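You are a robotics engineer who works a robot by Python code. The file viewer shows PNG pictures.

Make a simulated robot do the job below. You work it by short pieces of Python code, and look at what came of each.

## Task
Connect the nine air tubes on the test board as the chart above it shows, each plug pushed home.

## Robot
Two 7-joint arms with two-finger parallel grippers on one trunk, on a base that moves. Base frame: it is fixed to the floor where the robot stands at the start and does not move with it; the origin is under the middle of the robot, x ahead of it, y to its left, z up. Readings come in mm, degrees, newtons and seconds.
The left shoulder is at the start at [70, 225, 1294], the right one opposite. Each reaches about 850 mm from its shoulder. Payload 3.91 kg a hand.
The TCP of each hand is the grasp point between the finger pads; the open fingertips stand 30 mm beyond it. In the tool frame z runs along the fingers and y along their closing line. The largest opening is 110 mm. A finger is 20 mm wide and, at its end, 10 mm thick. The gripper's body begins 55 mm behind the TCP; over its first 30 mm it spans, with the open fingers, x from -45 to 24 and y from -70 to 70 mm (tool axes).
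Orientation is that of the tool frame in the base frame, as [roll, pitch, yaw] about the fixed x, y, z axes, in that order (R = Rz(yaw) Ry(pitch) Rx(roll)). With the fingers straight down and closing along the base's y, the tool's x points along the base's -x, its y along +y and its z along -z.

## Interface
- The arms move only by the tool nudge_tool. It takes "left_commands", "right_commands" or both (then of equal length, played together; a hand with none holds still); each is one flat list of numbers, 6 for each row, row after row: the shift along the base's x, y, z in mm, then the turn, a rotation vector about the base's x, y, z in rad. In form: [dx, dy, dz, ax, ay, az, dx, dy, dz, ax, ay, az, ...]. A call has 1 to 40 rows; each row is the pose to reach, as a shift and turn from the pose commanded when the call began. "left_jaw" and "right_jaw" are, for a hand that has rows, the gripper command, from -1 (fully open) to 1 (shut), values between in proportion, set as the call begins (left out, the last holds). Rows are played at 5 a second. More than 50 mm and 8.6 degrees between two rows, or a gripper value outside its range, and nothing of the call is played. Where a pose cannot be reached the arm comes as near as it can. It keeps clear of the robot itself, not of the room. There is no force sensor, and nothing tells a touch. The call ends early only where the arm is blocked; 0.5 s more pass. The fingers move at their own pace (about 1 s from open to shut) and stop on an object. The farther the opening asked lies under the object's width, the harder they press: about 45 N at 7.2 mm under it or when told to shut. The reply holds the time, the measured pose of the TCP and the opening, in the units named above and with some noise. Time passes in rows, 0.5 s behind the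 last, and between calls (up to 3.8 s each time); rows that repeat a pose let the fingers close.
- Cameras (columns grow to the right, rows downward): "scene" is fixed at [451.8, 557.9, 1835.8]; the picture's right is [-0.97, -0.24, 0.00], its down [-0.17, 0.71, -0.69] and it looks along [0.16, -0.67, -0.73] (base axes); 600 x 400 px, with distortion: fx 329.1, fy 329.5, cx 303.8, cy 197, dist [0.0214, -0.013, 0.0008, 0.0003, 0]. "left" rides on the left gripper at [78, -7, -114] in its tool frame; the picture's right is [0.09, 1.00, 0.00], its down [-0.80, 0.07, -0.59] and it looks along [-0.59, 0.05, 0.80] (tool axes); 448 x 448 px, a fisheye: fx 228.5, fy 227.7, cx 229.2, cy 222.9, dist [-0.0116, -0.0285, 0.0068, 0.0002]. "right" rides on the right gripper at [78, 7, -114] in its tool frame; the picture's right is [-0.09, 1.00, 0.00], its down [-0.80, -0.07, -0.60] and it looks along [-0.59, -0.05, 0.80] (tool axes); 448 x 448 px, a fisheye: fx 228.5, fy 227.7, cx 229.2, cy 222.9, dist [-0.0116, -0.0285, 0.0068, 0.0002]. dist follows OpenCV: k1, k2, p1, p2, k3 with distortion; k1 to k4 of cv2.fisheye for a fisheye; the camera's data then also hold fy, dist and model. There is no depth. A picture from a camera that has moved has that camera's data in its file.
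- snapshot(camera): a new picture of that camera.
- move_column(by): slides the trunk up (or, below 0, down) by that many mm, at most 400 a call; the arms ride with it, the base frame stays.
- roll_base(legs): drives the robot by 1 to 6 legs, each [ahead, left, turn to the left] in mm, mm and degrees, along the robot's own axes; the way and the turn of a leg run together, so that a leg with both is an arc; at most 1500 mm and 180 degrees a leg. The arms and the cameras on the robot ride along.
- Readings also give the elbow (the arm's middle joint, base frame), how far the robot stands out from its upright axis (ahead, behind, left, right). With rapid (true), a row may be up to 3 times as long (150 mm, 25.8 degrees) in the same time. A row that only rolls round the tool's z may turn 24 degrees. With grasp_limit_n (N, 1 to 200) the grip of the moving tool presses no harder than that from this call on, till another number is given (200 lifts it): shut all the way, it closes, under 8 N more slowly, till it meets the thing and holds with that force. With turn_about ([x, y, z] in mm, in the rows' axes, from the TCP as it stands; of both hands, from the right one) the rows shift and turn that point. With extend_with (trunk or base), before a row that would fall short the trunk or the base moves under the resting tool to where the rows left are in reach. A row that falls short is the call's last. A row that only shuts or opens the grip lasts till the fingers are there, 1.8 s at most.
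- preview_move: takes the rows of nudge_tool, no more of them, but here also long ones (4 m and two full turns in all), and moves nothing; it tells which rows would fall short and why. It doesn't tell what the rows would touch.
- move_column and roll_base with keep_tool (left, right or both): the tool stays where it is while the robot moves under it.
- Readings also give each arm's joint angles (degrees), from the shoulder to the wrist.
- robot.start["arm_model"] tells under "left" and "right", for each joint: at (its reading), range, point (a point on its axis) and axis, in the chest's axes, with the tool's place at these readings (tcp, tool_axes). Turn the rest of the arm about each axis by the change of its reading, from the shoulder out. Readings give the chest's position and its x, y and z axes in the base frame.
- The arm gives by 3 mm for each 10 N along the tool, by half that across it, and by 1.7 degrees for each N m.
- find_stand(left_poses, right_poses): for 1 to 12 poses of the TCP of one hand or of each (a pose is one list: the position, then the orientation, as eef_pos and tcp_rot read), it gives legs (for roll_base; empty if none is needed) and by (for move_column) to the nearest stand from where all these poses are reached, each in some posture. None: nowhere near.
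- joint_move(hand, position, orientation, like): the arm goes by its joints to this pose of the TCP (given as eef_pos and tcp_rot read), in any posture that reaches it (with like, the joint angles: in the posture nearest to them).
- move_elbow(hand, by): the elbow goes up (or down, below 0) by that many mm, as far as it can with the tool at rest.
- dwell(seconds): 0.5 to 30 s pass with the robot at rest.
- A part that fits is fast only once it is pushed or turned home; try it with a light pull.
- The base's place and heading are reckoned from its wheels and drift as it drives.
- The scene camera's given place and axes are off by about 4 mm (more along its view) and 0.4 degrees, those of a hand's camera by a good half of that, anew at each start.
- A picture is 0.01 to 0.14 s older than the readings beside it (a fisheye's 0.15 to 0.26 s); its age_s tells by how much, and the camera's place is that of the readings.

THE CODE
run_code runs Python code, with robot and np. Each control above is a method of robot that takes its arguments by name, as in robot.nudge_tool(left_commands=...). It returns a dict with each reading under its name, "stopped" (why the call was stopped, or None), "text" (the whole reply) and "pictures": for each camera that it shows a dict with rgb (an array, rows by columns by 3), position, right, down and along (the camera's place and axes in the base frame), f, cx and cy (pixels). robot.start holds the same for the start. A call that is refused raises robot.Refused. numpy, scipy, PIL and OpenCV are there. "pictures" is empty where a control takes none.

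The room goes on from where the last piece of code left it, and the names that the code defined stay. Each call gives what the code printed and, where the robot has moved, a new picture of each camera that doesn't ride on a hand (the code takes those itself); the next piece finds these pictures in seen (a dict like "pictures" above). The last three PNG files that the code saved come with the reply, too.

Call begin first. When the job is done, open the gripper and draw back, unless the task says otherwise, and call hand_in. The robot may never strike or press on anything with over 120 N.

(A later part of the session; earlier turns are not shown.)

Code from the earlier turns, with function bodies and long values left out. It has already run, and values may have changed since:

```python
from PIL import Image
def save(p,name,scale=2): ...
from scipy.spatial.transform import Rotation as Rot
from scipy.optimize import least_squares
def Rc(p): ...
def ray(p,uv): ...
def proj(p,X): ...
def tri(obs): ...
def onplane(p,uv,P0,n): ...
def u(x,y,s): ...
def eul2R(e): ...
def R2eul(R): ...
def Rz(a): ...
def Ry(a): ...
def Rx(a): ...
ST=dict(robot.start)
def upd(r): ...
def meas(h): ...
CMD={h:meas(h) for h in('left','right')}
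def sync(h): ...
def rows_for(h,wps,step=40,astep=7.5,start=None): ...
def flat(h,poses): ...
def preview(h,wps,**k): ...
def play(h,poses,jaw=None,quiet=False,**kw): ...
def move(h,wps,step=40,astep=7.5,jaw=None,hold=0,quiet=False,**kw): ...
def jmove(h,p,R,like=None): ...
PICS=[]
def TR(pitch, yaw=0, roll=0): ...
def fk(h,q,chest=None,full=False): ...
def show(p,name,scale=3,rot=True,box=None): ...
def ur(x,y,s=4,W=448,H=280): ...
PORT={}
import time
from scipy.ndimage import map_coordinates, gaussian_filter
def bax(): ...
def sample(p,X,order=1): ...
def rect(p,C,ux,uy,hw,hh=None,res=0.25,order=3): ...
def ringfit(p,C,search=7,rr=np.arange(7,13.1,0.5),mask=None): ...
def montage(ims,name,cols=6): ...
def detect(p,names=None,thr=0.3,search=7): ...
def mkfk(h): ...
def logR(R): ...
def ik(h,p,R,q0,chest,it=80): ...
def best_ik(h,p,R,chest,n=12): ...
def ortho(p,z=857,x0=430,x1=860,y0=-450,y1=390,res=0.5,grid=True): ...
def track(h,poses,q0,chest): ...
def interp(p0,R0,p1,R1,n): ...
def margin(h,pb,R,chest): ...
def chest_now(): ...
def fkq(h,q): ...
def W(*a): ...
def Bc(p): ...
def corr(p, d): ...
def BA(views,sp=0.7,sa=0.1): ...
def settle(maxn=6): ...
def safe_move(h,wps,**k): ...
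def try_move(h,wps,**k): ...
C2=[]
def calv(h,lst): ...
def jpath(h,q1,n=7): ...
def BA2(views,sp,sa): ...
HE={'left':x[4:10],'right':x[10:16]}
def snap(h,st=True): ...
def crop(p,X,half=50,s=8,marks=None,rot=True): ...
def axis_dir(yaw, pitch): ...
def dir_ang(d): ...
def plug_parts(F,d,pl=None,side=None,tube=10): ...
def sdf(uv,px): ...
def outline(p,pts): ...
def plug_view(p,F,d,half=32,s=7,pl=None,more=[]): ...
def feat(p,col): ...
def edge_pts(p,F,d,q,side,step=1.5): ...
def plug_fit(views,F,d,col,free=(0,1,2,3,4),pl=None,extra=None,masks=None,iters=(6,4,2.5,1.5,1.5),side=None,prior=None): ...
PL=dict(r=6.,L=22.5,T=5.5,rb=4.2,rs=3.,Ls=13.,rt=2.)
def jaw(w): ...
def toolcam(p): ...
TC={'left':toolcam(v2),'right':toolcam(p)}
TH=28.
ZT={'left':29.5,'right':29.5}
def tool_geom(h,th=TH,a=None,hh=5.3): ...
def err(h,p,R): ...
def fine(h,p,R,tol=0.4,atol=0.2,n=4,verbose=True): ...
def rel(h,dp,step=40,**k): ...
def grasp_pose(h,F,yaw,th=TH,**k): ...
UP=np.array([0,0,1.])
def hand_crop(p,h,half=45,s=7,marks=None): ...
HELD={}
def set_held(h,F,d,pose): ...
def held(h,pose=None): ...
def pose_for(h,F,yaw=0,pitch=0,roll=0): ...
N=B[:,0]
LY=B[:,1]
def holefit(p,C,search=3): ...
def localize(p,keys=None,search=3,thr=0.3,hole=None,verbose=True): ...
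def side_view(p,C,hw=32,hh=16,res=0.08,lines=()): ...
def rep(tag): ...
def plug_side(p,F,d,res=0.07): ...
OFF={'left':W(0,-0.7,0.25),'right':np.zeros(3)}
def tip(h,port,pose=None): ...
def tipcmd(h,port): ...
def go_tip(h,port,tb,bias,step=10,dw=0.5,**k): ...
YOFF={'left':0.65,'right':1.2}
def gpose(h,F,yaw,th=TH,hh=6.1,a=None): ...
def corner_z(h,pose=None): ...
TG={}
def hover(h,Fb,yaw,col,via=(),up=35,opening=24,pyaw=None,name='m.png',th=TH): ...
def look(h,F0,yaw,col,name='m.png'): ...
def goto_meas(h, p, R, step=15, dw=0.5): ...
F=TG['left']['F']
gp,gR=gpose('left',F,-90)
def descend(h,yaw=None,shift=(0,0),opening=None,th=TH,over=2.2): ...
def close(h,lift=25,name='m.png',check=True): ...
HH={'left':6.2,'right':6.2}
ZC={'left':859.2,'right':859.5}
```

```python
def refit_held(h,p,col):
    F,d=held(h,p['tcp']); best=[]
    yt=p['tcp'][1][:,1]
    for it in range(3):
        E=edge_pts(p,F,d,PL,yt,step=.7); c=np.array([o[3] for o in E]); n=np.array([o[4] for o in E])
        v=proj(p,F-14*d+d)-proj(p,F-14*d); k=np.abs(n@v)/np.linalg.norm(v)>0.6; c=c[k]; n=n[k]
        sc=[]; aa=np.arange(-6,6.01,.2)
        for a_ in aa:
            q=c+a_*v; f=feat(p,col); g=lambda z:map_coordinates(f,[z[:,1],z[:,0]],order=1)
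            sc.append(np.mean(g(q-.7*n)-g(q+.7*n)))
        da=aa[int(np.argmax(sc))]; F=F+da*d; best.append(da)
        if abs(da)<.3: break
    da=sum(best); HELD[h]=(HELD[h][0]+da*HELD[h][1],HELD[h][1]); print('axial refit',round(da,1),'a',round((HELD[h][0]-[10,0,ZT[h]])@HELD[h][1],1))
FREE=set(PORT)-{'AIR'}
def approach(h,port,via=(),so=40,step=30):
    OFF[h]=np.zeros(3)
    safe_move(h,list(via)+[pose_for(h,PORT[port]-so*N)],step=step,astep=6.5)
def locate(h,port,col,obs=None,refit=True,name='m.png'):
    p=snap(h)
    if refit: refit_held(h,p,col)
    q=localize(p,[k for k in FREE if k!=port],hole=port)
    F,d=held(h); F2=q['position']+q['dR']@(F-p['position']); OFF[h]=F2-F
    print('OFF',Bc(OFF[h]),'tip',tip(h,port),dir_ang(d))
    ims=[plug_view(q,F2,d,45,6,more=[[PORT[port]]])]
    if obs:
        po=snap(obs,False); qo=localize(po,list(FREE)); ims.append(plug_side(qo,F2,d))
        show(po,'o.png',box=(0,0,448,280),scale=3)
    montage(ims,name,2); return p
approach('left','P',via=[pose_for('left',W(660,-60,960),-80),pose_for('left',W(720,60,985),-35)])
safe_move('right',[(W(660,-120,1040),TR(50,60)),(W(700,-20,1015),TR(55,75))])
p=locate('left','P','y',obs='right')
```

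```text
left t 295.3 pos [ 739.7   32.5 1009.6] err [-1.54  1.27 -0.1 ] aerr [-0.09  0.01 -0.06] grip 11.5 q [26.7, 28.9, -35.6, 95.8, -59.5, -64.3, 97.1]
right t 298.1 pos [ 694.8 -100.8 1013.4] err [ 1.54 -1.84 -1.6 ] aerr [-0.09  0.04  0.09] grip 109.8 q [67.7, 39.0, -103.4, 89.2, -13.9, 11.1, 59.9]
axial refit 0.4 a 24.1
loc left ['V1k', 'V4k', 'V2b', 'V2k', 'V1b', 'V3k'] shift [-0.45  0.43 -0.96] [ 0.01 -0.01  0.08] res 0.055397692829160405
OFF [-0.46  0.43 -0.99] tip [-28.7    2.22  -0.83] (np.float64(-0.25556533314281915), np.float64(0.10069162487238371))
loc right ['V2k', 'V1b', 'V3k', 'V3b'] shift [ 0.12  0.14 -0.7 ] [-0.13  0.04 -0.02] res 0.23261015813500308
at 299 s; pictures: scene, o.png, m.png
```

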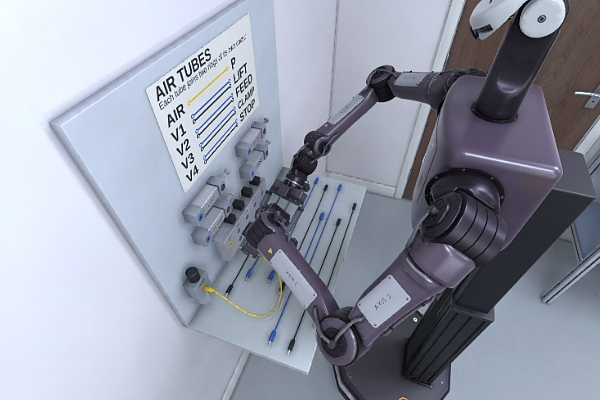

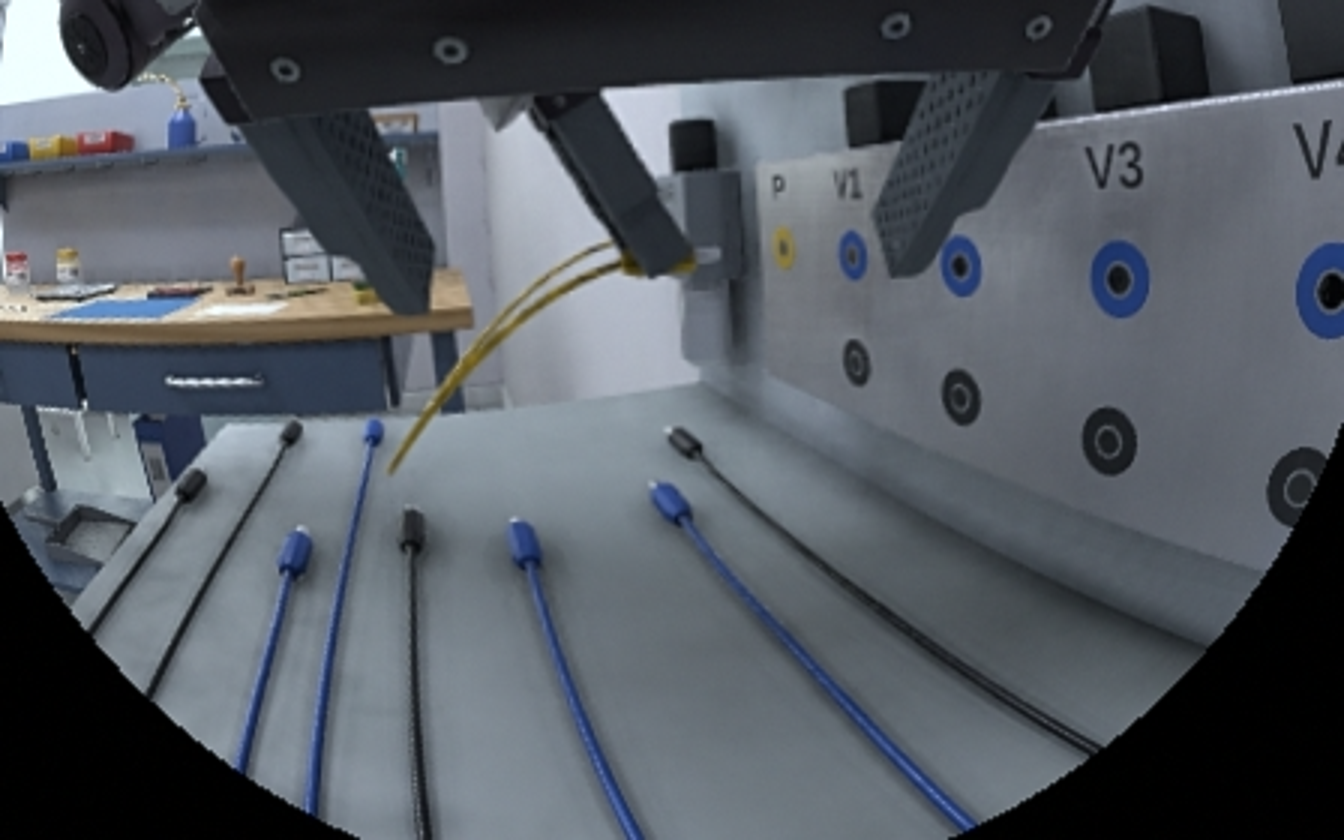

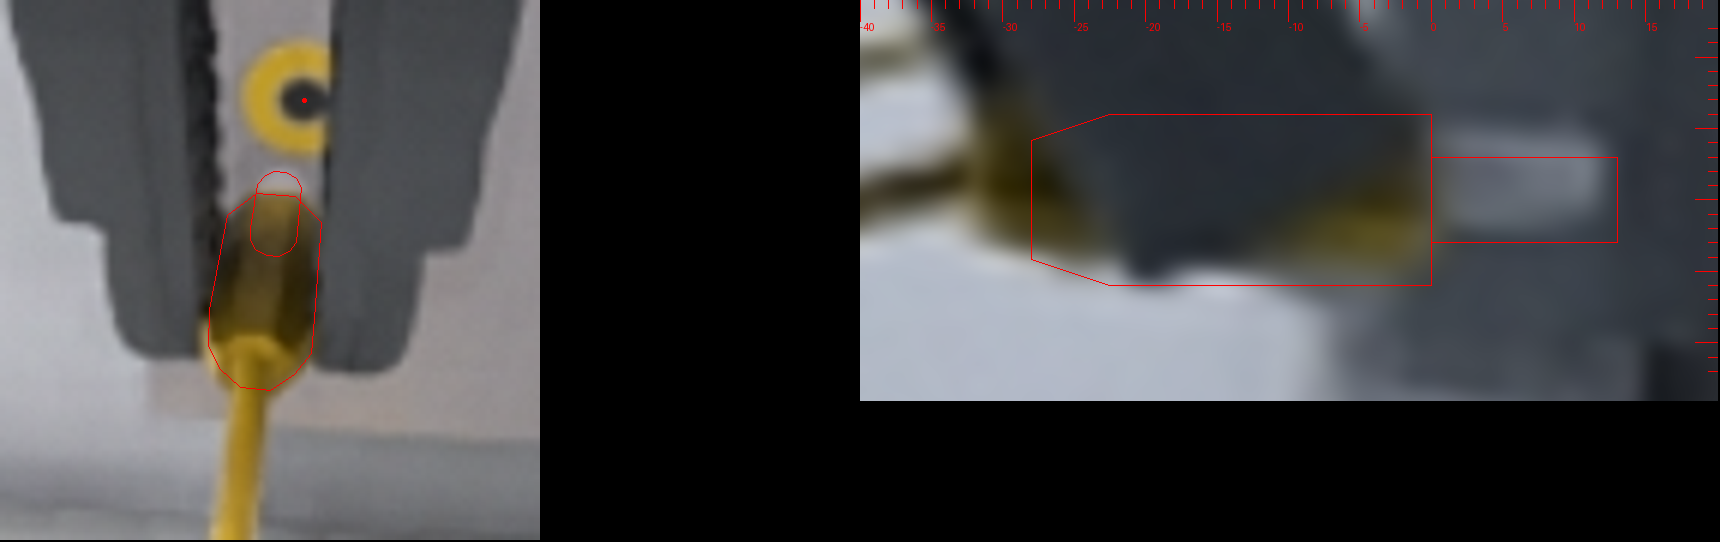

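```python
po=PICS[-1]; qo=localize(po,list(FREE))
for k in ['P','V1b','V1k','V2b','V2k','V3b','V3k']:
    uv,f,X=ringfit(po,PORT[k],3); print(k,round(f,2),'raw',uv-proj(po,PORT[k]),'loc',uv-proj(qo,PORT[k]))
montage([rect(qo,PORT[k],-LY,-UP,16,res=.15) for k in ['P','V1b','V1k','V2b','V2k','V3b','V3k']],'m.png',7)
po2=snap('right'); qo2=localize(po2,list(FREE)); F,d=held('left')
montage([plug_side(qo2,F+OFF['left'],d),plug_side(po2,F+OFF['left'],d)],'r.png',2)
```

```text
loc right ['V2k', 'V1b', 'V3k', 'V3b'] shift [ 0.12  0.14 -0.7 ] [-0.13  0.04 -0.02] res 0.23261015813500308
P 0.85 raw [-0.21 -0.1 ] loc [-0.1  -0.08]
V1b 0.26 raw [-0.21 -0.09] loc [-0.08 -0.16]
V1k 0.15 raw [-0.08  0.07] loc [0.06 0.05]
V2b 0.55 raw [-0.19  0.12] loc [-0.03 -0.1 ]
V2k 0.08 raw [-0.15  0.14] loc [0.05 0.02]
V3b 0.2 raw [-0.3   0.68] loc [-0.05  0.23]
V3k 0.08 raw [-0.25  0.19] loc [ 0.07 -0.07]
loc right ['V2k', 'V1b', 'V3k', 'V3b'] shift [ 0.14  0.21 -0.66] [-0.13  0.04 -0.01] res 0.19232279408166164
at 300 s; pictures: scene, m.png, r.png
```

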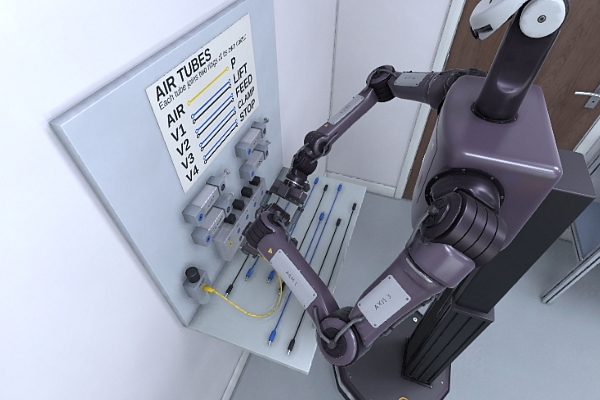

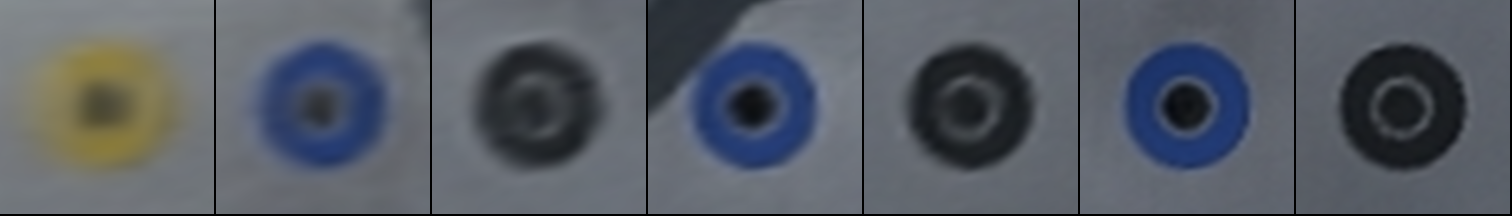

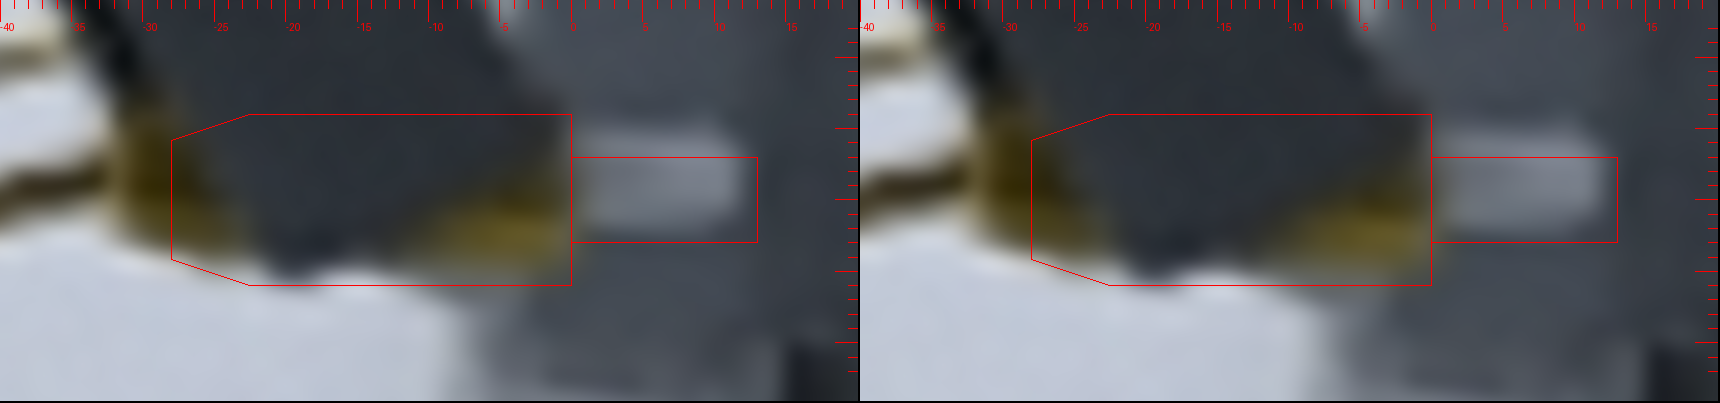

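```python
HH={'left':7.7,'right':7.7}; ZP=867.0
def adj_held(h,da=0,dh=0,dy=0,dpitch=0):
    Ft,dt=HELD[h]; upt=np.cross(dt,[0,1.,0]); upt*=np.sign(upt@tool_geom(h)[2])
    a=np.radians(dpitch); HELD[h]=(Ft+da*dt+dh*upt+[0,dy,0],dt*np.cos(a)+upt*np.sin(a))
adj_held('left',-1.3,1.5)
LOG={}
def insert(h,port,aim=(0,0)):
    bias=tip(h,port)-tipcmd(h,port); bs=[]; ay,az=aim
    for x in (-12,-9,-7,-5):
        t=go_tip(h,port,(x,ay,az),bias); bs.append(t-tipcmd(h,port)); bias=np.mean(bs,0)
    ok=False
    for k,(oy,oz) in enumerate([(0,0),(0,0),(0,1.5),(0,-1.5),(1.5,0),(-1.5,0)]):
        log=[]
        for x in (-1.5,1.5,4,6.5):
            t=go_tip(h,port,(x,ay+oy,az+oz),bias); log.append(t)
            if x-t[0]>4.2: break
        print('enter',k,[tuple(np.round(t,1).tolist()) for t in log])
        if t[0]>3.0: ok=True; break
        for x in (-2,-4):
            t=go_tip(h,port,(x,ay,az),bias)
        bs.append(t-tipcmd(h,port)); bias=np.mean(bs,0)
    if not ok: raise RuntimeError('no entry')
    yz=t[1:]; log=[]
    for x in (10,13,16,18.5,21,23):
        t=go_tip(h,port,(x,yz[0],yz[1]-0.12*max(0,x-10)),bias); log.append(t[0])
        if x>=18.5 and t[0]>10 and log[-1]-log[-2]<0.45: break
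        if x-t[0]>10.5: break
    home=t.copy(); print('push',np.round(log,1),'at',t,'grip',ST[h+'_grip_width'])
    go_tip(h,port,(home[0]+1,*home[1:]),bias,dw=0)
    t=go_tip(h,port,(home[0]-3.2,*home[1:]),bias); print('pull',t)
    t2=go_tip(h,port,(home[0]+0.7,*home[1:]),bias)
    LOG[port]=dict(home=home,pull=t,log=log)
    good=home[0]>10 and home[0]-t[0]<0.6
    print('GOOD' if good else 'DOUBT'); return good
def release(h,port,name='m.png',back=(40,40)):
    p0=snap(h,False)
    move(h,[CMD[h]],jaw=jaw(24),hold=3,quiet=True)
    rel(h,-10*N+20*UP,step=10,quiet=True); rel(h,-back[0]*N+back[1]*UP,step=25,quiet=True)
    FREE.discard(port)
    p=snap(h); q=localize(p,list(FREE),verbose=False) if FREE else p
    big=np.array(Image.fromarray(p['rgb']).crop((24,0,424,240)).resize((1000,600),Image.BICUBIC).rotate(180))
    montage([big,plug_view(q,PORT[port],N,30,10)],name,2); return p
good=insert('left','P')
if good:
    release('left','P')
    po=snap('right',False); qo=localize(po,list(FREE)); montage([plug_side(qo,PORT['P'],N)],'r.png',1)
```

```text
enter 0 [(-1.2, -1.1, 0.8), (-0.0, -0.7, 0.6), (2.2, 0.9, 0.4), (4.1, 1.3, 1.0)]
push [ 6.7  8.6 10.  14.9 14.9] at [14.94  0.02  0.71] grip 11.5
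pull [14.89  0.24  0.84]
GOOD
loc right ['V2k', 'V1b', 'V3k', 'V3b'] shift [ 0.25  0.37 -0.72] [-0.14  0.04 -0.  ] res 0.2025073180908521
at 323 s; pictures: scene, r.png
```

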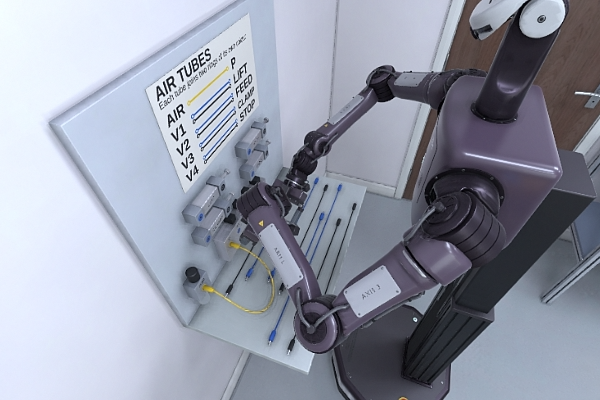

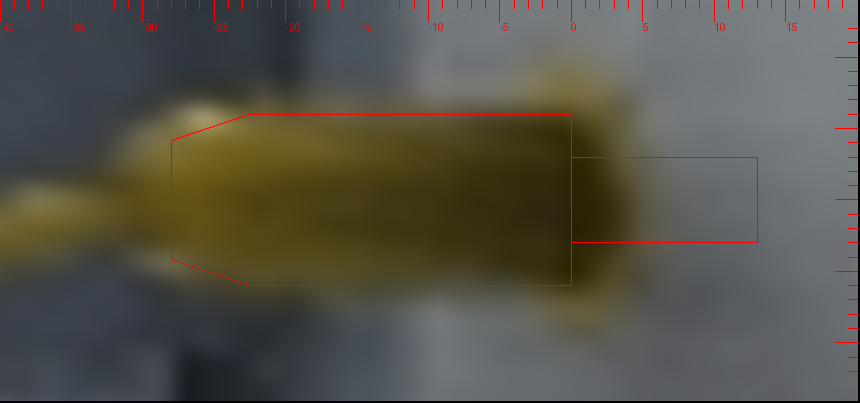

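```python
import os; print([(f,round(time.time()-os.path.getmtime(f))) for f in os.listdir('.') if f.endswith('png')])
HH={'left':7.2,'right':7.2}
safe_move('right',[(W(670,-200,1020),TR(40,40)),(W(680,-300,980),TR(35,10))])
r=upd(robot.move_elbow(hand='right',by=-250)); print(r['stopped'],ST['right_joint angles'],ST['right_elbow'],Bc(meas('right')[0]-CMD['right'][0]))
gp,gR=gpose('right',W(738,-358,ZP),-90)
print(preview('right',[(W(700,-320,960),TR(28,-45)),(gp+35*UP,gR)]))
safe_move('left',[(W(620,150,1100),TR(15,0))])
p=snap('left'); ortho(p,z=ZP).save('o1.png')
```

```text
[('l1.png', 744), ('r3.png', 1642), ('r1.png', 1643), ('r.png', 14), ('l2.png', 743), ('scene.png', 1835), ('o1.png', 281), ('l.png', 456), ('o2.png', 774), ('r2.png', 1643), ('r0.png', 334), ('o.png', 85), ('m.png', 15)]
right t 325.2 pos [ 644.8 -374.7  979.5] err [ 3.05  0.21 -0.5 ] aerr [-0.07 -0.2  -0.17] grip 109.8 q [63.4, 68.6, -100.7, 107.6, -20.8, -29.6, 98.1]
None [-7.9, 15.9, 9.4, 105.1, -44.2, -54.3, 33.6] [190.0, -355.2, 1118.2] [3.58 1.72 0.6 ]
every row is in reach
left t 329.6 pos [ 629.3   79.9 1099.5] err [-3.68  0.91 -0.5 ] aerr [-0.11 -0.09 -0.24] grip 24.2 q [78.1, 51.2, -85.3, 120.9, -84.0, -22.9, 158.0]
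at 331 s; pictures: scene, o1.png
```

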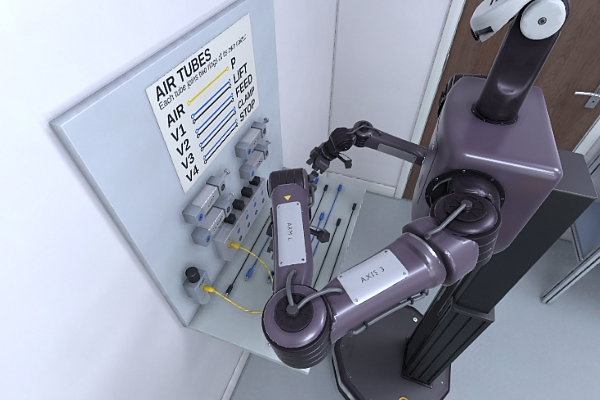

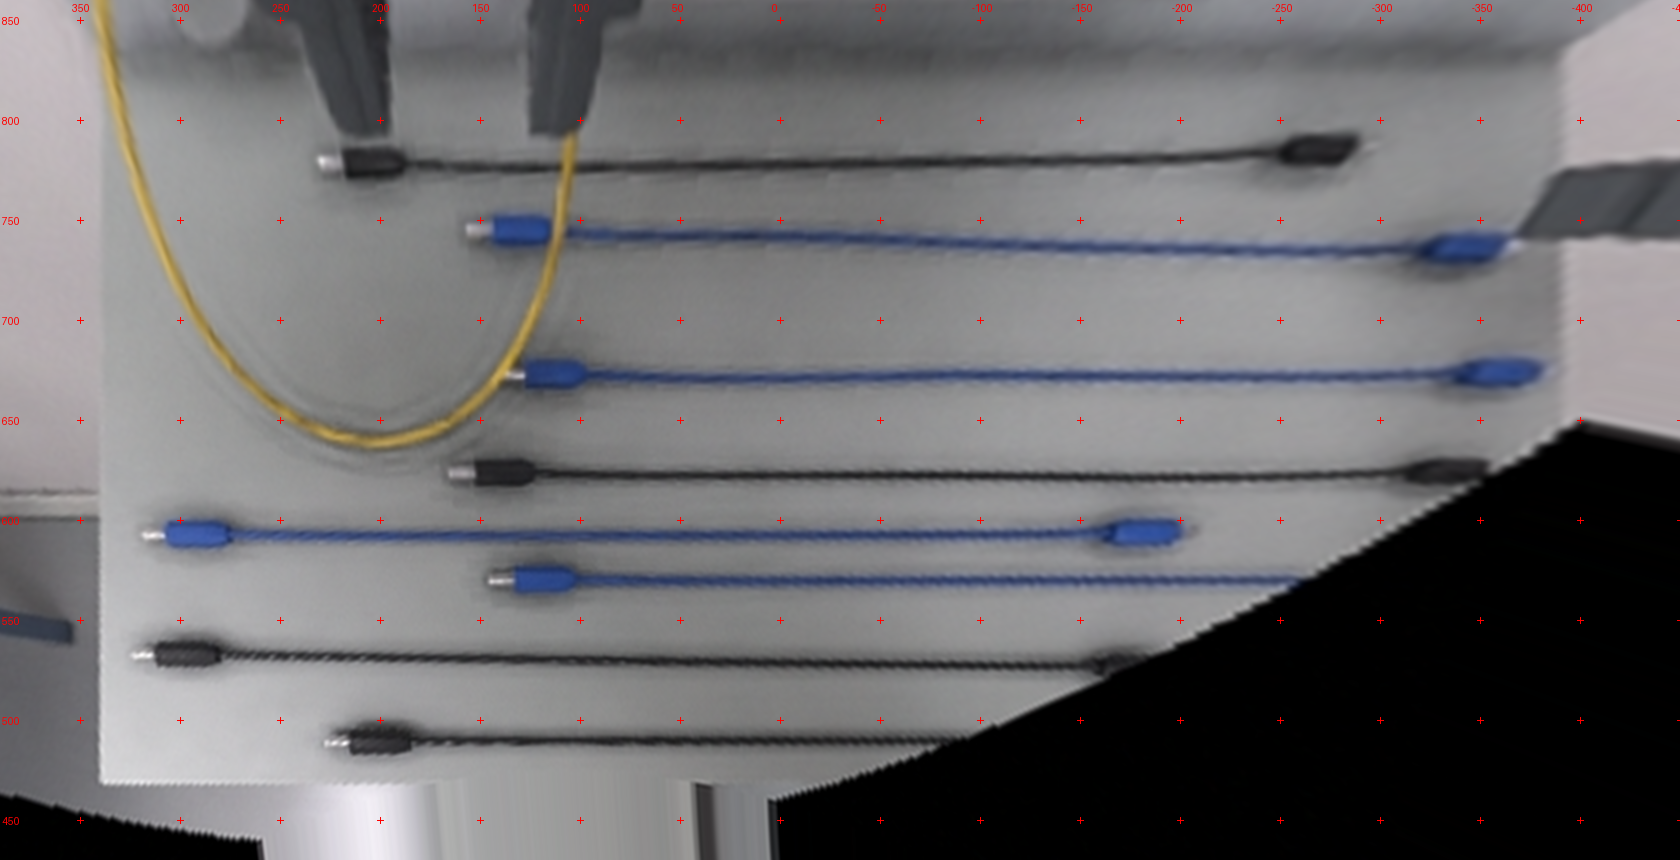

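```python
CNT=[0]
def nm(tag='m'):
    CNT[0]+=1; return f'{tag}{CNT[0]}.png'
_montage=montage
def montage(ims,name,cols=6): _montage(ims,nm(name.split('.')[0]),cols)
def descend(h,yaw=None,shift=(0,0),opening=None,th=TH):
    T=TG[h]; yaw=T['yaw'] if yaw is None else yaw; T['gyaw']=yaw; T['th']=th
    gp,gR=gpose(h,T['F']+W(shift[0],shift[1],0),yaw,th,hh=7.2,a=22); gp=gp+UP*(ZC[h]-corner_z(h,(gp,gR)))
    if opening: move(h,[CMD[h]],jaw=jaw(opening),hold=2,quiet=True)
    es=[]
    for up in (22,17,13,9):
        e=np.mean(es[-2:],0) if es else CMD[h][0]-meas(h)[0]
        move(h,[(gp+up*UP+e,gR)],step=12,quiet=True); upd(robot.dwell(seconds=0.5)); es.append(CMD[h][0]-meas(h)[0])
    e=np.mean(es[1:],0); zs=[]; ups=(3,1,-0.6,-2,-3.4,-4.6)
    for i,up in enumerate(ups):
        move(h,[(gp+up*UP+e,gR)],step=5,quiet=True); upd(robot.dwell(seconds=0.5)); zs.append(corner_z(h))
        if i>=2 and abs(zs[-2]-zs[-1])<0.25 and (zs[-1]-(ZC[h]+up)>1.0 or zs[-1]<ZC[h]-.3): break
    print('corner z',np.array(zs),'xy err',Bc(meas(h)[0]-gp)[:2])
    if zs[-1]>ZC[h]+2.2: print('TIPS STOP HIGH')
    p=snap(h,False); d0=axis_dir(T['yaw'],0); ray_=T['F']-T['pic']['position']; F0=T['F']+ray_*(zs[-1]+HH[h]-T['F'][2])/ray_[2]
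    F,d,y,e,q=plug_fit([p],F0,d0,T['col'],free=(0,1,3),iters=(3,2.5,1.5,1.5),prior=[.3,.3,0,.3,0])
    tp,tR=meas(h); Ft=tR.T@(F-tp); g=tool_geom(h,th); c=np.array([10,0,ZT[h]])
    a=(Ft-c)@g[1]; print('plug',y,'in tool: a',round(a,1),'y',round(Ft[1],1),'h',round((Ft-c)@g[2],1))
    T.update(a=a,pic0=p,F1=F,d1=d,zs=zs)
    return zs[-1]<=ZC[h]+2.2 and 18.5<a<26.5
def close(h,lift=25,name='g.png',check=True):
    T=TG[h]
    move(h,[CMD[h]],jaw=1,hold=5,quiet=True); w=ST[h+'_grip_width']
    tp,tR=meas(h); p1=snap(h,False)
    dt=tR.T@axis_dir(T['gyaw'],0); dt[1]=0; dt/=np.linalg.norm(dt); upt=np.cross(dt,[0,1.,0]); upt*=np.sign(upt@tool_geom(h)[2])
    HELD[h]=(np.array([10,YOFF[h],ZT[h]])+T['a']*dt+HH[h]*upt,dt)
    if check and not 10.3<w<12.6:
        print('grip',w); montage([plug_view(T['pic0'],T['F1'],T['d1'],37,8),hand_crop(p1,h,37,8)],name,2); raise RuntimeError('bad grip')
    rel(h,lift*UP,step=10,quiet=True); p2=snap(h); print('grip',w,ST[h+'_grip_width'])
    refit_held(h,p2,T['col'])
    montage([plug_view(T['pic0'],T['F1'],T['d1'],37,8),plug_view(p1,*held(h,p1['tcp']),37,8),plug_view(p2,*held(h),37,8)],name,3)
safe_move('right',[(W(660,-420,1020),TR(35,10))],quiet=True)
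p=hover('left',(527,-190),-90,'k',via=[(W(600,50,1060),TR(28,-45))])
```

```text
left t 336.3 pos [ 503.4 -221.3  927.4] err [-1.01  1.44  0.76] aerr [0.03 0.26 0.05] grip 24.2 q [61.4, 10.2, -105.3, 88.1, -39.4, -18.0, 65.4]
plug [ 527.15 -191.2   867.    -90.49    0.  ] 0.12
at 337 s; pictures: scene, m1.png
```

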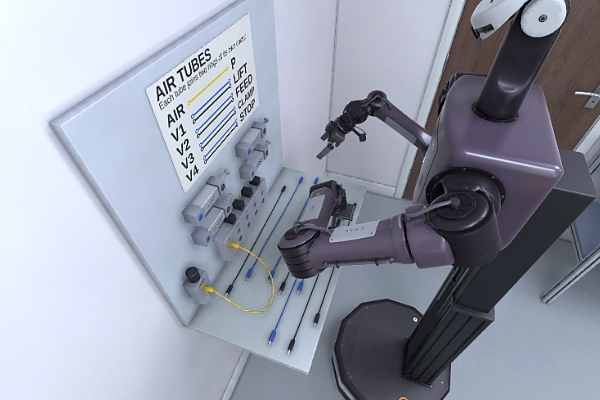

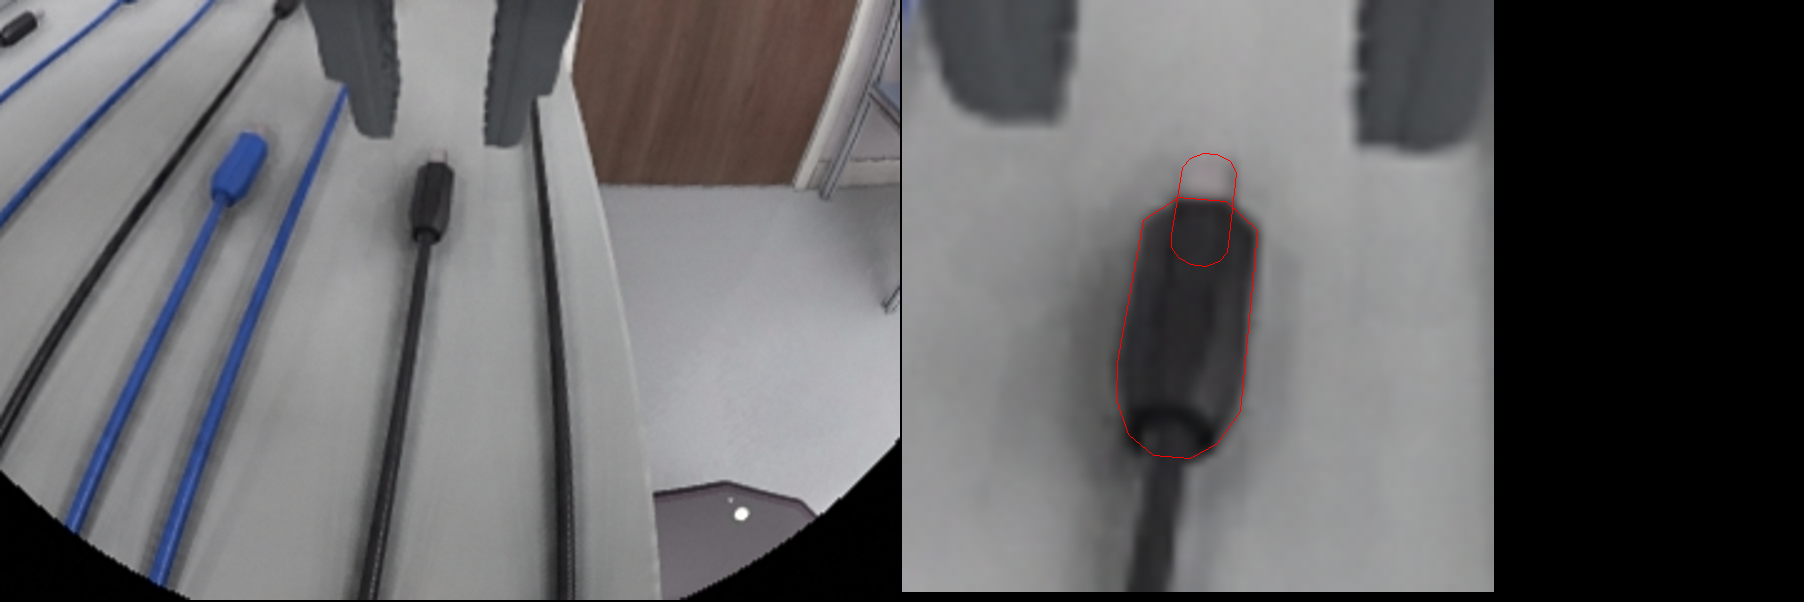

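```python
if descend('left'):
    close('left')
    approach('left','V1k',via=[pose_for('left',W(560,-150,960),-85),pose_for('left',W(680,-40,975),-40),pose_for('left',W(745,55,965),0)])
    safe_move('right',[(W(660,-220,1010),TR(45,50)),(W(700,-80,975),TR(52,75))])
    p=locate('left','V1k','k',obs='right')
```

```text
corner z [861.46 861.36 861.36] xy err [-1.19  0.6 ]
plug [ 526.8  -185.69  868.56  -90.6     0.  ] in tool: a 17.1 y 1.6 h 7.2
at 345 s; pictures: scene
```

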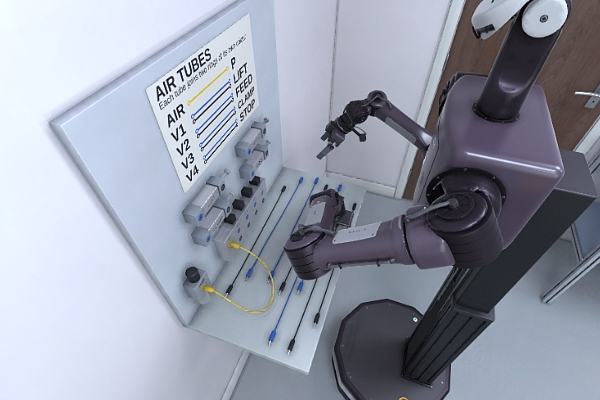

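```python
def touch_fit(h):
    T=TG[h]; zc=corner_z(h); th=T['th']
    p=snap(h,False); d0=axis_dir(T['yaw'],0); ray_=T['F']-T['pic']['position']; F0=T['F']+ray_*(zc+HH[h]-T['F'][2])/ray_[2]
    F,d,y,e,q=plug_fit([p],F0,d0,T['col'],free=(0,1,3),iters=(4,3,2.5,1.5,1.5),prior=[.3,.3,0,.3,0])
    tp,tR=meas(h); Ft=tR.T@(F-tp); g=tool_geom(h,th); c=np.array([10,0,ZT[h]])
    a=(Ft-c)@g[1]; print('plug',y,'in tool: a',round(a,1),'y',round(Ft[1],1),'fit',round(e,2))
    T.update(a=a,pic0=p,F1=F,d1=d,yt=Ft[1]-YOFF[h]); return a
def touch(h,gp,gR,e,ups):
    zs=[]
    for i,up in enumerate(ups):
        move(h,[(gp+up*UP+e,gR)],step=5,quiet=True); upd(robot.dwell(seconds=0.5)); zs.append(corner_z(h))
        if i>=1 and abs(zs[-2]-zs[-1])<0.25 and zs[-1]-(corner_z(h,(gp,gR))+up)>1.0: break
        if i>=2 and abs(zs[-3]-zs[-1])<0.3: break
    print('corner z',np.array(zs),'xy err',Bc(meas(h)[0]-gp)[:2]); return zs[-1]
def reseat(h,shift=(0,0)):
    T=TG[h]
    for it in range(3):
        if 20.2<T['a']<24.5: return True
        zc=corner_z(h); T['F']=T['F1']; T['pic']=T['pic0']
        gp,gR=gpose(h,T['F']+W(shift[0],shift[1],0),T['gyaw'],T['th'],hh=HH[h],a=22.2); gp=gp+UP*(zc-corner_z(h,(gp,gR)))
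        rel(h,6*UP,quiet=True); upd(robot.dwell(seconds=0.5)); e1=CMD[h][0]-meas(h)[0]
        move(h,[(gp+4*UP+e1,gR)],quiet=True); upd(robot.dwell(seconds=0.5)); e=(e1+CMD[h][0]-meas(h)[0])/2
        touch(h,gp,gR,e,(0.5,-1,-2.3,-3.5)); touch_fit(h)
    return 19.5<T['a']<25.5
def descend(h,yaw=None,shift=(0,0),opening=None,th=TH):
    T=TG[h]; yaw=T['yaw'] if yaw is None else yaw; T['gyaw']=yaw; T['th']=th
    gp,gR=gpose(h,T['F']+W(shift[0],shift[1],0),yaw,th,hh=7.2,a=22.2); gp=gp+UP*(860-corner_z(h,(gp,gR)))
    if opening: move(h,[CMD[h]],jaw=jaw(opening),hold=2,quiet=True)
    es=[]
    for up in (22,17,13,9):
        e=np.mean(es[-2:],0) if es else CMD[h][0]-meas(h)[0]
        move(h,[(gp+up*UP+e,gR)],step=12,quiet=True); upd(robot.dwell(seconds=0.5)); es.append(CMD[h][0]-meas(h)[0])
    zc=touch(h,gp,gR,np.mean(es[1:],0),(3,1.2,-0.4,-1.8,-3.2,-4.6,-5.8))
    touch_fit(h)
    if zc>862.6:
        print('TIPS STOP HIGH'); montage([plug_view(T['pic0'],T['F1'],T['d1'],50,8)],'t.png',1); return False
    return reseat(h,shift)
if reseat('left'):
    close('left')
    approach('left','V1k',via=[pose_for('left',W(560,-150,960),-85),pose_for('left',W(680,-40,975),-40),pose_for('left',W(745,55,965),0)])
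    safe_move('right',[(W(660,-220,1010),TR(45,50)),(W(700,-80,975),TR(52,75))])
    p=locate('left','V1k','k',obs='right')
```

```text
corner z [860.36 860.36 859.26 859.27] xy err [-0.15  0.41]
plug [ 525.99 -190.84  866.47  -90.9     0.  ] in tool: a 27.7 y 0.2 fit 0.22
corner z [860.26 860.26] xy err [-1.05  1.03]
plug [ 526.16 -188.51  867.46  -90.53    0.  ] in tool: a 20.9 y 1.9 fit 0.12
grip 11.3 11.3
axial refit -0.8 a 20.1
left t 363.6 pos [736.6 -18.2 964.6] err [-2.24  5.65 -2.14] aerr [-0.02 -0.2  -0.21] grip 11.3 q [60.0, 30.1, -87.2, 86.3, -50.6, -45.2, 128.1]
right t 366.8 pos [ 688.5 -162.1  977. ] err [ 2.02 -3.53  2.  ] aerr [ 0.14  0.08 -0.26] grip 109.8 q [18.6, 16.8, -13.9, 75.2, -70.7, -19.2, 8.4]
axial refit -2.2 a 17.9
loc left ['V2k', 'V3k'] shift [0.35 0.77 0.73] [-0.01  0.01 -0.01] res 0.00633268621780303
OFF [0.37 0.78 0.76] tip [-31.47   6.06  -0.69] (np.float64(-0.25982780946657996), np.float64(0.3000360728700012))
loc right ['V4b', 'V4k', 'V2b'] shift [-0.78 -1.16 -1.1 ] [-0.09 -0.04  0.05] res 0.076004452839328
at 368 s; pictures: scene, g2.png, o.png, m3.png
```

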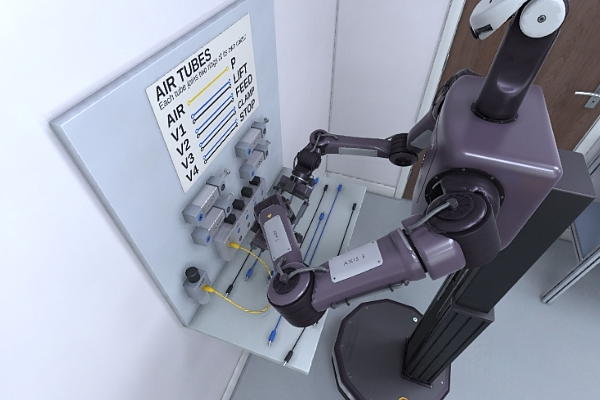

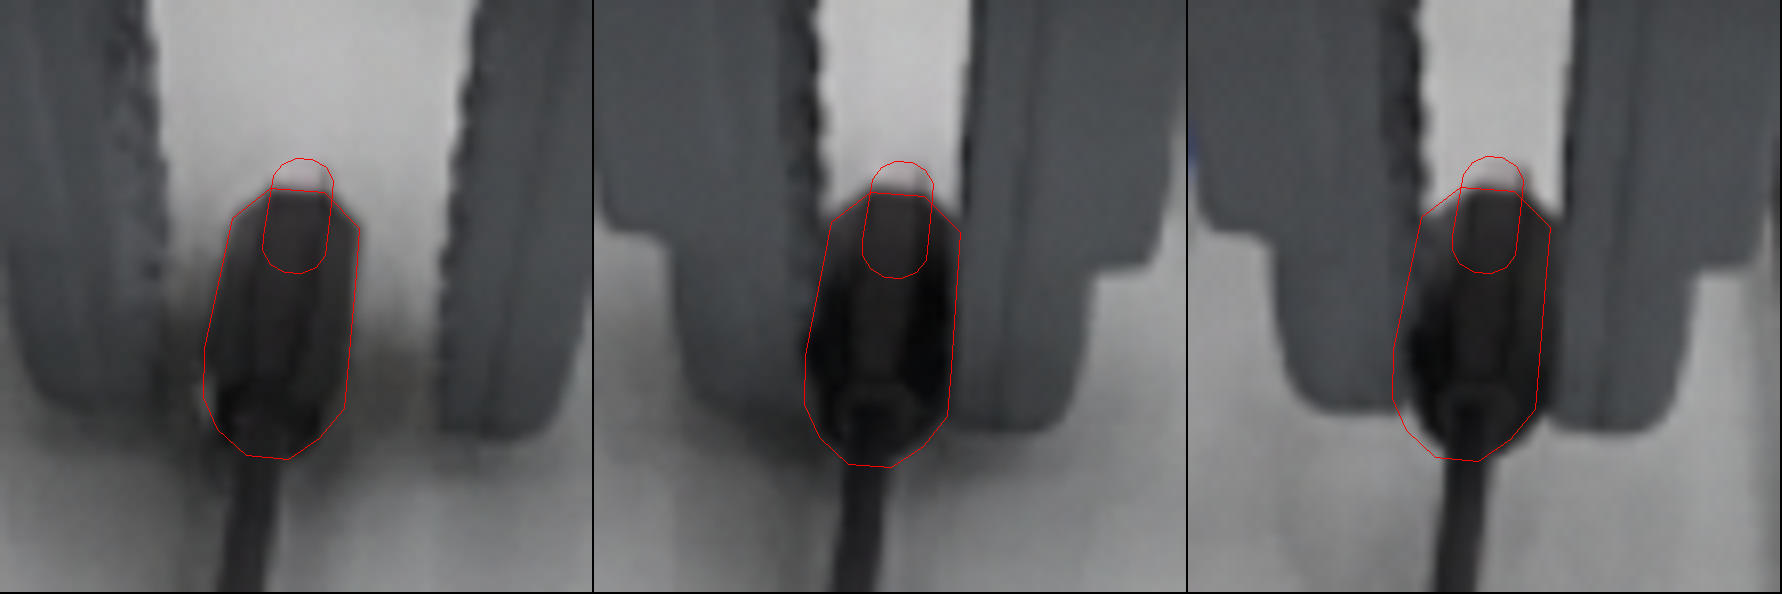

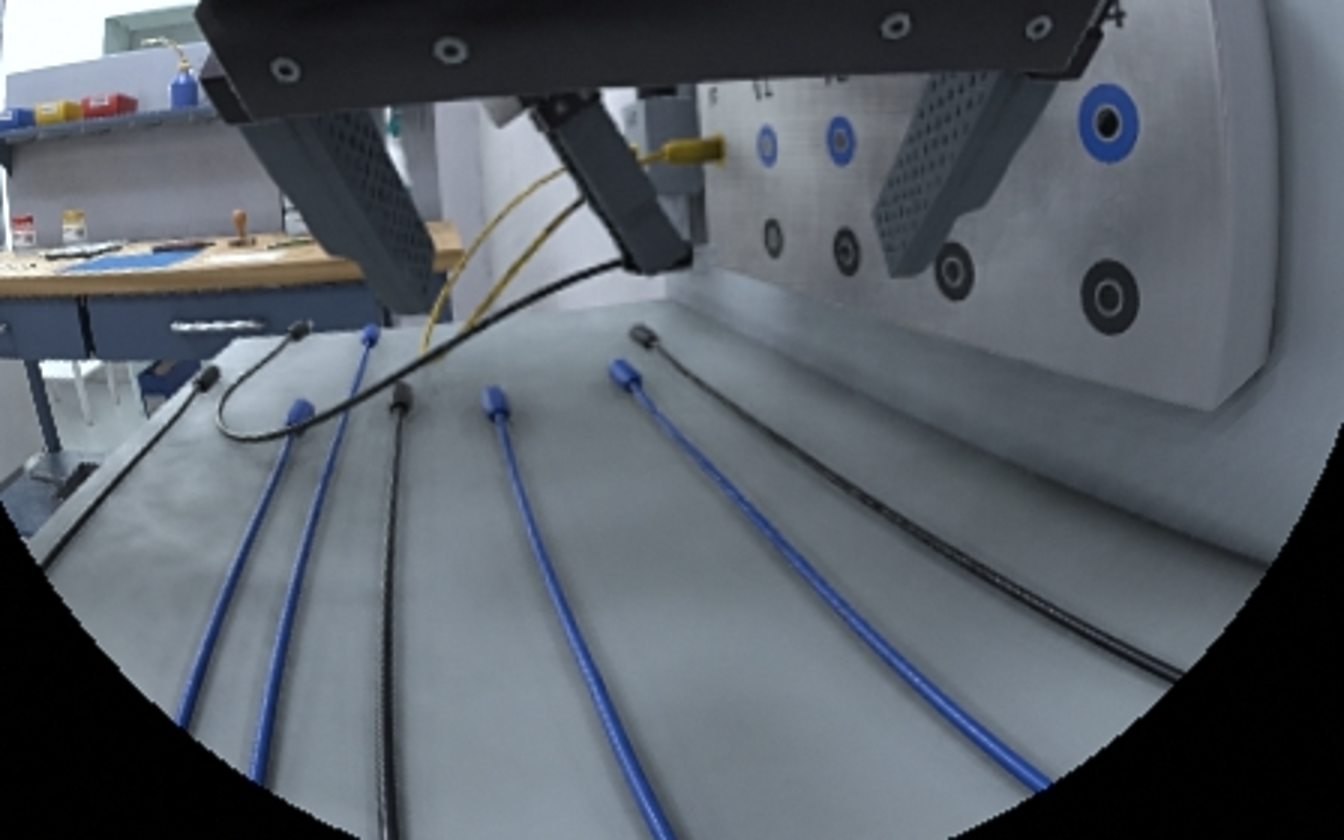

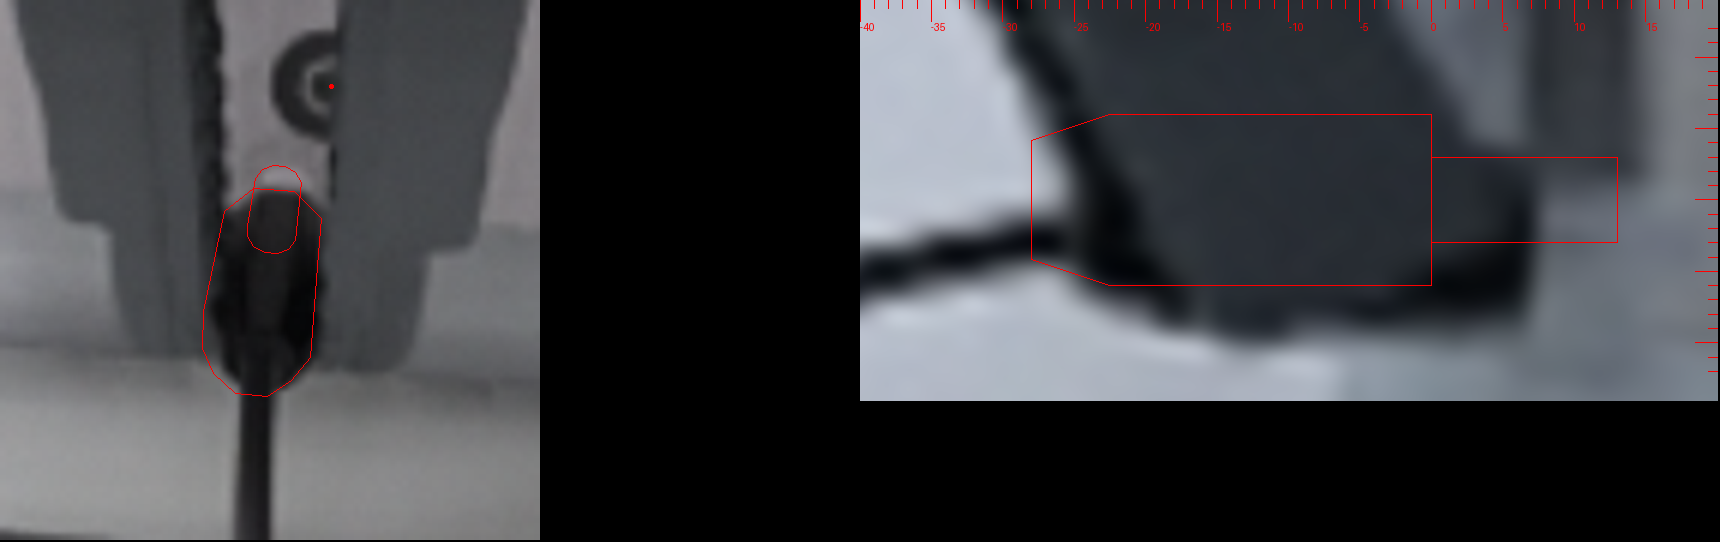

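```python
for p in PICS[-22:]:
    if p['h']=='left':
        q=toolcam(p); print(p['id'],q['position'],np.degrees(Rot.from_matrix(Rc(q)@Rc(TC['left']).T).as_rotvec()))
rows=[]; rng=np.random.default_rng(1)
c0=CMD['left'][0].copy()-5*LY
for i in range(8):
    move('left',[(c0+W(rng.uniform(-2,2,3)),CMD['left'][1])],quiet=True)
    p=snap('left'); q=localize(p,['V2k','V3k','V4k','V2b','V3b','V4b'],hole='V1k',verbose=False)
    cam=CMD['left'][0]+CMD['left'][1]@TC['left']['position']; camr=p['tcp'][0]+p['tcp'][1]@TC['left']['position']
    # look at the point where the plug is, as each pose would put it
    Ft=HELD['left'][0]; tcq=TC['left']
    def viacam(q): return q['position']+Rc(q)@Rc(tcq).T@(Ft-tcq['position'])
    T_=viacam(q); rows.append(np.r_[Bc(T_-held('left',CMD['left'])[0]),Bc(T_-held('left')[0]),Bc(T_-viacam(p))]); print(list(q['det']),rows[-1])
print(np.mean(rows,0),np.std(rows,0))
```

```text
62 [  80.33   -5.2  -112.34] [-0.08  0.06 -0.29]
64 [  77.98   -4.22 -112.69] [ 0.05 -0.   -0.21]
65 [  80.37   -4.43 -112.69] [-0.05 -0.04 -0.14]
66 [  78.95   -5.09 -115.19] [-0.1   0.12 -0.22]
67 [  79.58   -5.37 -112.89] [-0.16  0.03 -0.12]
68 [  80.78   -5.09 -114.83] [-0.05 -0.12 -0.04]
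69 [  79.05   -5.07 -114.75] [-0.09 -0.03 -0.12]
72 [  81.93   -3.66 -113.56] [ 0.02 -0.04 -0.16]
73 [  80.71   -4.78 -114.2 ] [-0.06  0.16 -0.09]
75 [  80.36   -4.55 -114.01] [-0.06  0.03 -0.24]
76 [  77.89   -6.55 -114.07] [-0.15 -0.   -0.19]
77 [  81.17   -4.55 -112.86] [-0.17 -0.1  -0.19]
78 [  78.75   -5.29 -114.19] [-0.05  0.06 -0.19]
79 [  79.19   -4.79 -113.64] [ 0.06  0.04 -0.2 ]
80 [  78.37   -4.42 -112.42] [ 0.07  0.1  -0.1 ]
81 [  78.96   -6.19 -112.48] [-0.14  0.07 -0.14]
82 [  79.75   -5.91 -112.63] [-0.09  0.22 -0.18]
['V2k', 'V3k', 'V1k'] [-3.45  2.34 -0.96  0.   -0.47 -1.06 -0.61  0.96  0.59]
['V2k', 'V3k', 'V1k'] [-2.75  1.09 -0.65 -0.34 -1.88  0.66  0.93  0.3  -0.59]
['V2k', 'V3k', 'V1k'] [-3.13  0.72 -1.26  0.04 -2.22  0.86 -0.49 -0.62  1.24]
['V2k', 'V3k', 'V1k'] [-3.1   0.09 -0.19 -0.85 -1.11  0.38  0.43  1.57  0.81]
['V2k', 'V3k', 'V1k'] [-3.43  0.73 -0.21 -0.56 -1.4   1.03  0.79  1.11  0.08]
['V2k', 'V3k', 'V1k'] [-2.48 -0.17 -0.55 -0.35 -1.94  0.98 -0.56  0.02  0.11]
['V2k', 'V3k', 'V1k'] [-2.9   0.03  0.49 -1.17 -1.26  0.32  0.48 -0.79  0.14]
['V2k', 'V3k', 'V1k'] [-2.34 -0.14 -0.43 -0.53 -1.17 -0.29 -1.08  0.27  1.3 ]
[-2.95  0.58 -0.47 -0.47 -1.43  0.36 -0.01  0.35  0.46] [0.38 0.79 0.5  0.38 0.52 0.67 0.71 0.77 0.6 ]
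at 381 s; pictures: scene
```

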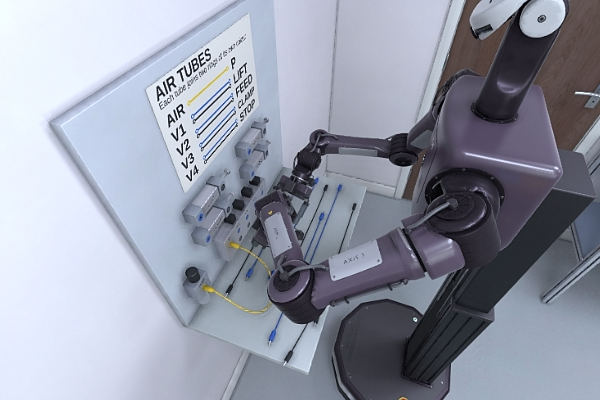

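```python
TCAM={}
for h in('left','right'):
    ts=[toolcam(p) for p in PICS[40:] if p['h']==h]+[toolcam(corr(p,HE[h])) for p in C2 if p['h']==h]
    TCAM[h]=(np.mean([t['position'] for t in ts],0),Rot.from_matrix([Rc(t) for t in ts]).mean().as_matrix()); print(h,len(ts),TCAM[h][0])
def tool_of(p):
    cp,cR=TCAM[p['h']]; R=Rc(p)@cR.T; return p['position']-R@cp,R
def set_tool(p,pose):
    cp,cR=TCAM[p['h']]; p['tcp']=pose; p['position']=pose[0]+pose[1]@cp; p['right'],p['down'],p['along']=(pose[1]@cR).T
def snap(h,st=True):
    if st: settle()
    r=robot.snapshot(camera=h); p=r['pictures'][h]; p['h']=h
    if h!='scene':
        p=corr(p,HE[h]); a_,b_=tool_of(p),meas(h)
        set_tool(p,((a_[0]+b_[0])/2,Rot.from_matrix([a_[1],b_[1]]).mean().as_matrix())); p['cmd']=CMD[h]; p['meas']=b_; p['grip']=ST[h+'_grip_width']
    p['id']=len(PICS); PICS.append(p); return p
def localize(p,keys=None,search=3,thr=0.3,hole=None,verbose=True):
    det=detect(p,keys,thr,search) if keys else {}
    if hole is not None and hole not in det:
        q,f,X=holefit(p,PORT[hole],search)
        if f<0.45: det[hole]=(q,f,X)
    ks=list(det)
    if not ks: print('no rings'); return p
    uv=np.array([det[k][0] for k in ks]); X=np.array([PORT[k] for k in ks])
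    def res(v): return np.r_[((proj(corr(p,v),X)-uv)/0.1).ravel(),v[:3]/1.0,v[3:]/0.08]
    o=least_squares(res,np.zeros(6),loss='soft_l1',f_scale=1.5); q=corr(p,o.x); q['det']=det
    q['shift']=q['position']-p['position']; q['tcp']=tool_of(q)
    if verbose: print('loc',p['h'],ks,'shift',Bc(q['shift']),o.x[3:],'res',round(np.abs(o.fun[:-6]).max()*.1,2))
    return q
def locate(h,port,col,obs=None,refit=True,name='m.png'):
    p=snap(h)
    if refit: refit_held(h,p,col)
    q=localize(p,[k for k in FREE if k!=port],hole=port)
    F,d=held(h,q['tcp']); OFF[h]=F-held(h)[0]
    print('OFF',Bc(OFF[h]),'tip',tip(h,port),np.round(dir_ang(d),1))
    ims=[plug_view(q,F,d,45,6,more=[[PORT[port]]])]
    if obs:
        po=snap(obs,False); qo=localize(po,list(FREE)); ims.append(plug_side(qo,F,d))
    montage(ims,name,2); return p
Ft,dt=HELD['left']; adj_held('left',da=21.5-(Ft-[10,0,ZT['left']])@dt)
for dx in (6,6):
    rel('left',dx*N,quiet=True); p=locate('left','V1k','k',obs='right')
```

```text
left 47 [  79.57   -5.01 -113.48]
right 22 [  77.96    7.9  -114.95]
axial refit -1.2 a 20.3
loc left ['V2k', 'V3k', 'V1k'] shift [-0.27 -0.18  0.22] [-0.   -0.01  0.  ] res 0.02
OFF [-0.55 -0.32 -0.15] tip [-24.1   -3.55   1.21] [-0.2  0.3]
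loc right ['V4b', 'V4k', 'V2b'] shift [-0.7  -0.61 -1.19] [-0.04  0.01  0.04] res 0.04
axial refit -0.2 a 20.1
loc left ['V4b', 'V2k', 'V3k'] shift [0.91 0.25 0.39] [-0.02  0.01  0.04] res 0.05
OFF [0.65 0.1  0.66] tip [-18.31  -3.19   2.15] [-0.2  0.2]
loc right ['V4b', 'V4k'] shift [-0.55 -0.39 -1.1 ] [ 0.01 -0.    0.03] res 0.03
at 384 s; pictures: scene, m4.png, m5.png
```

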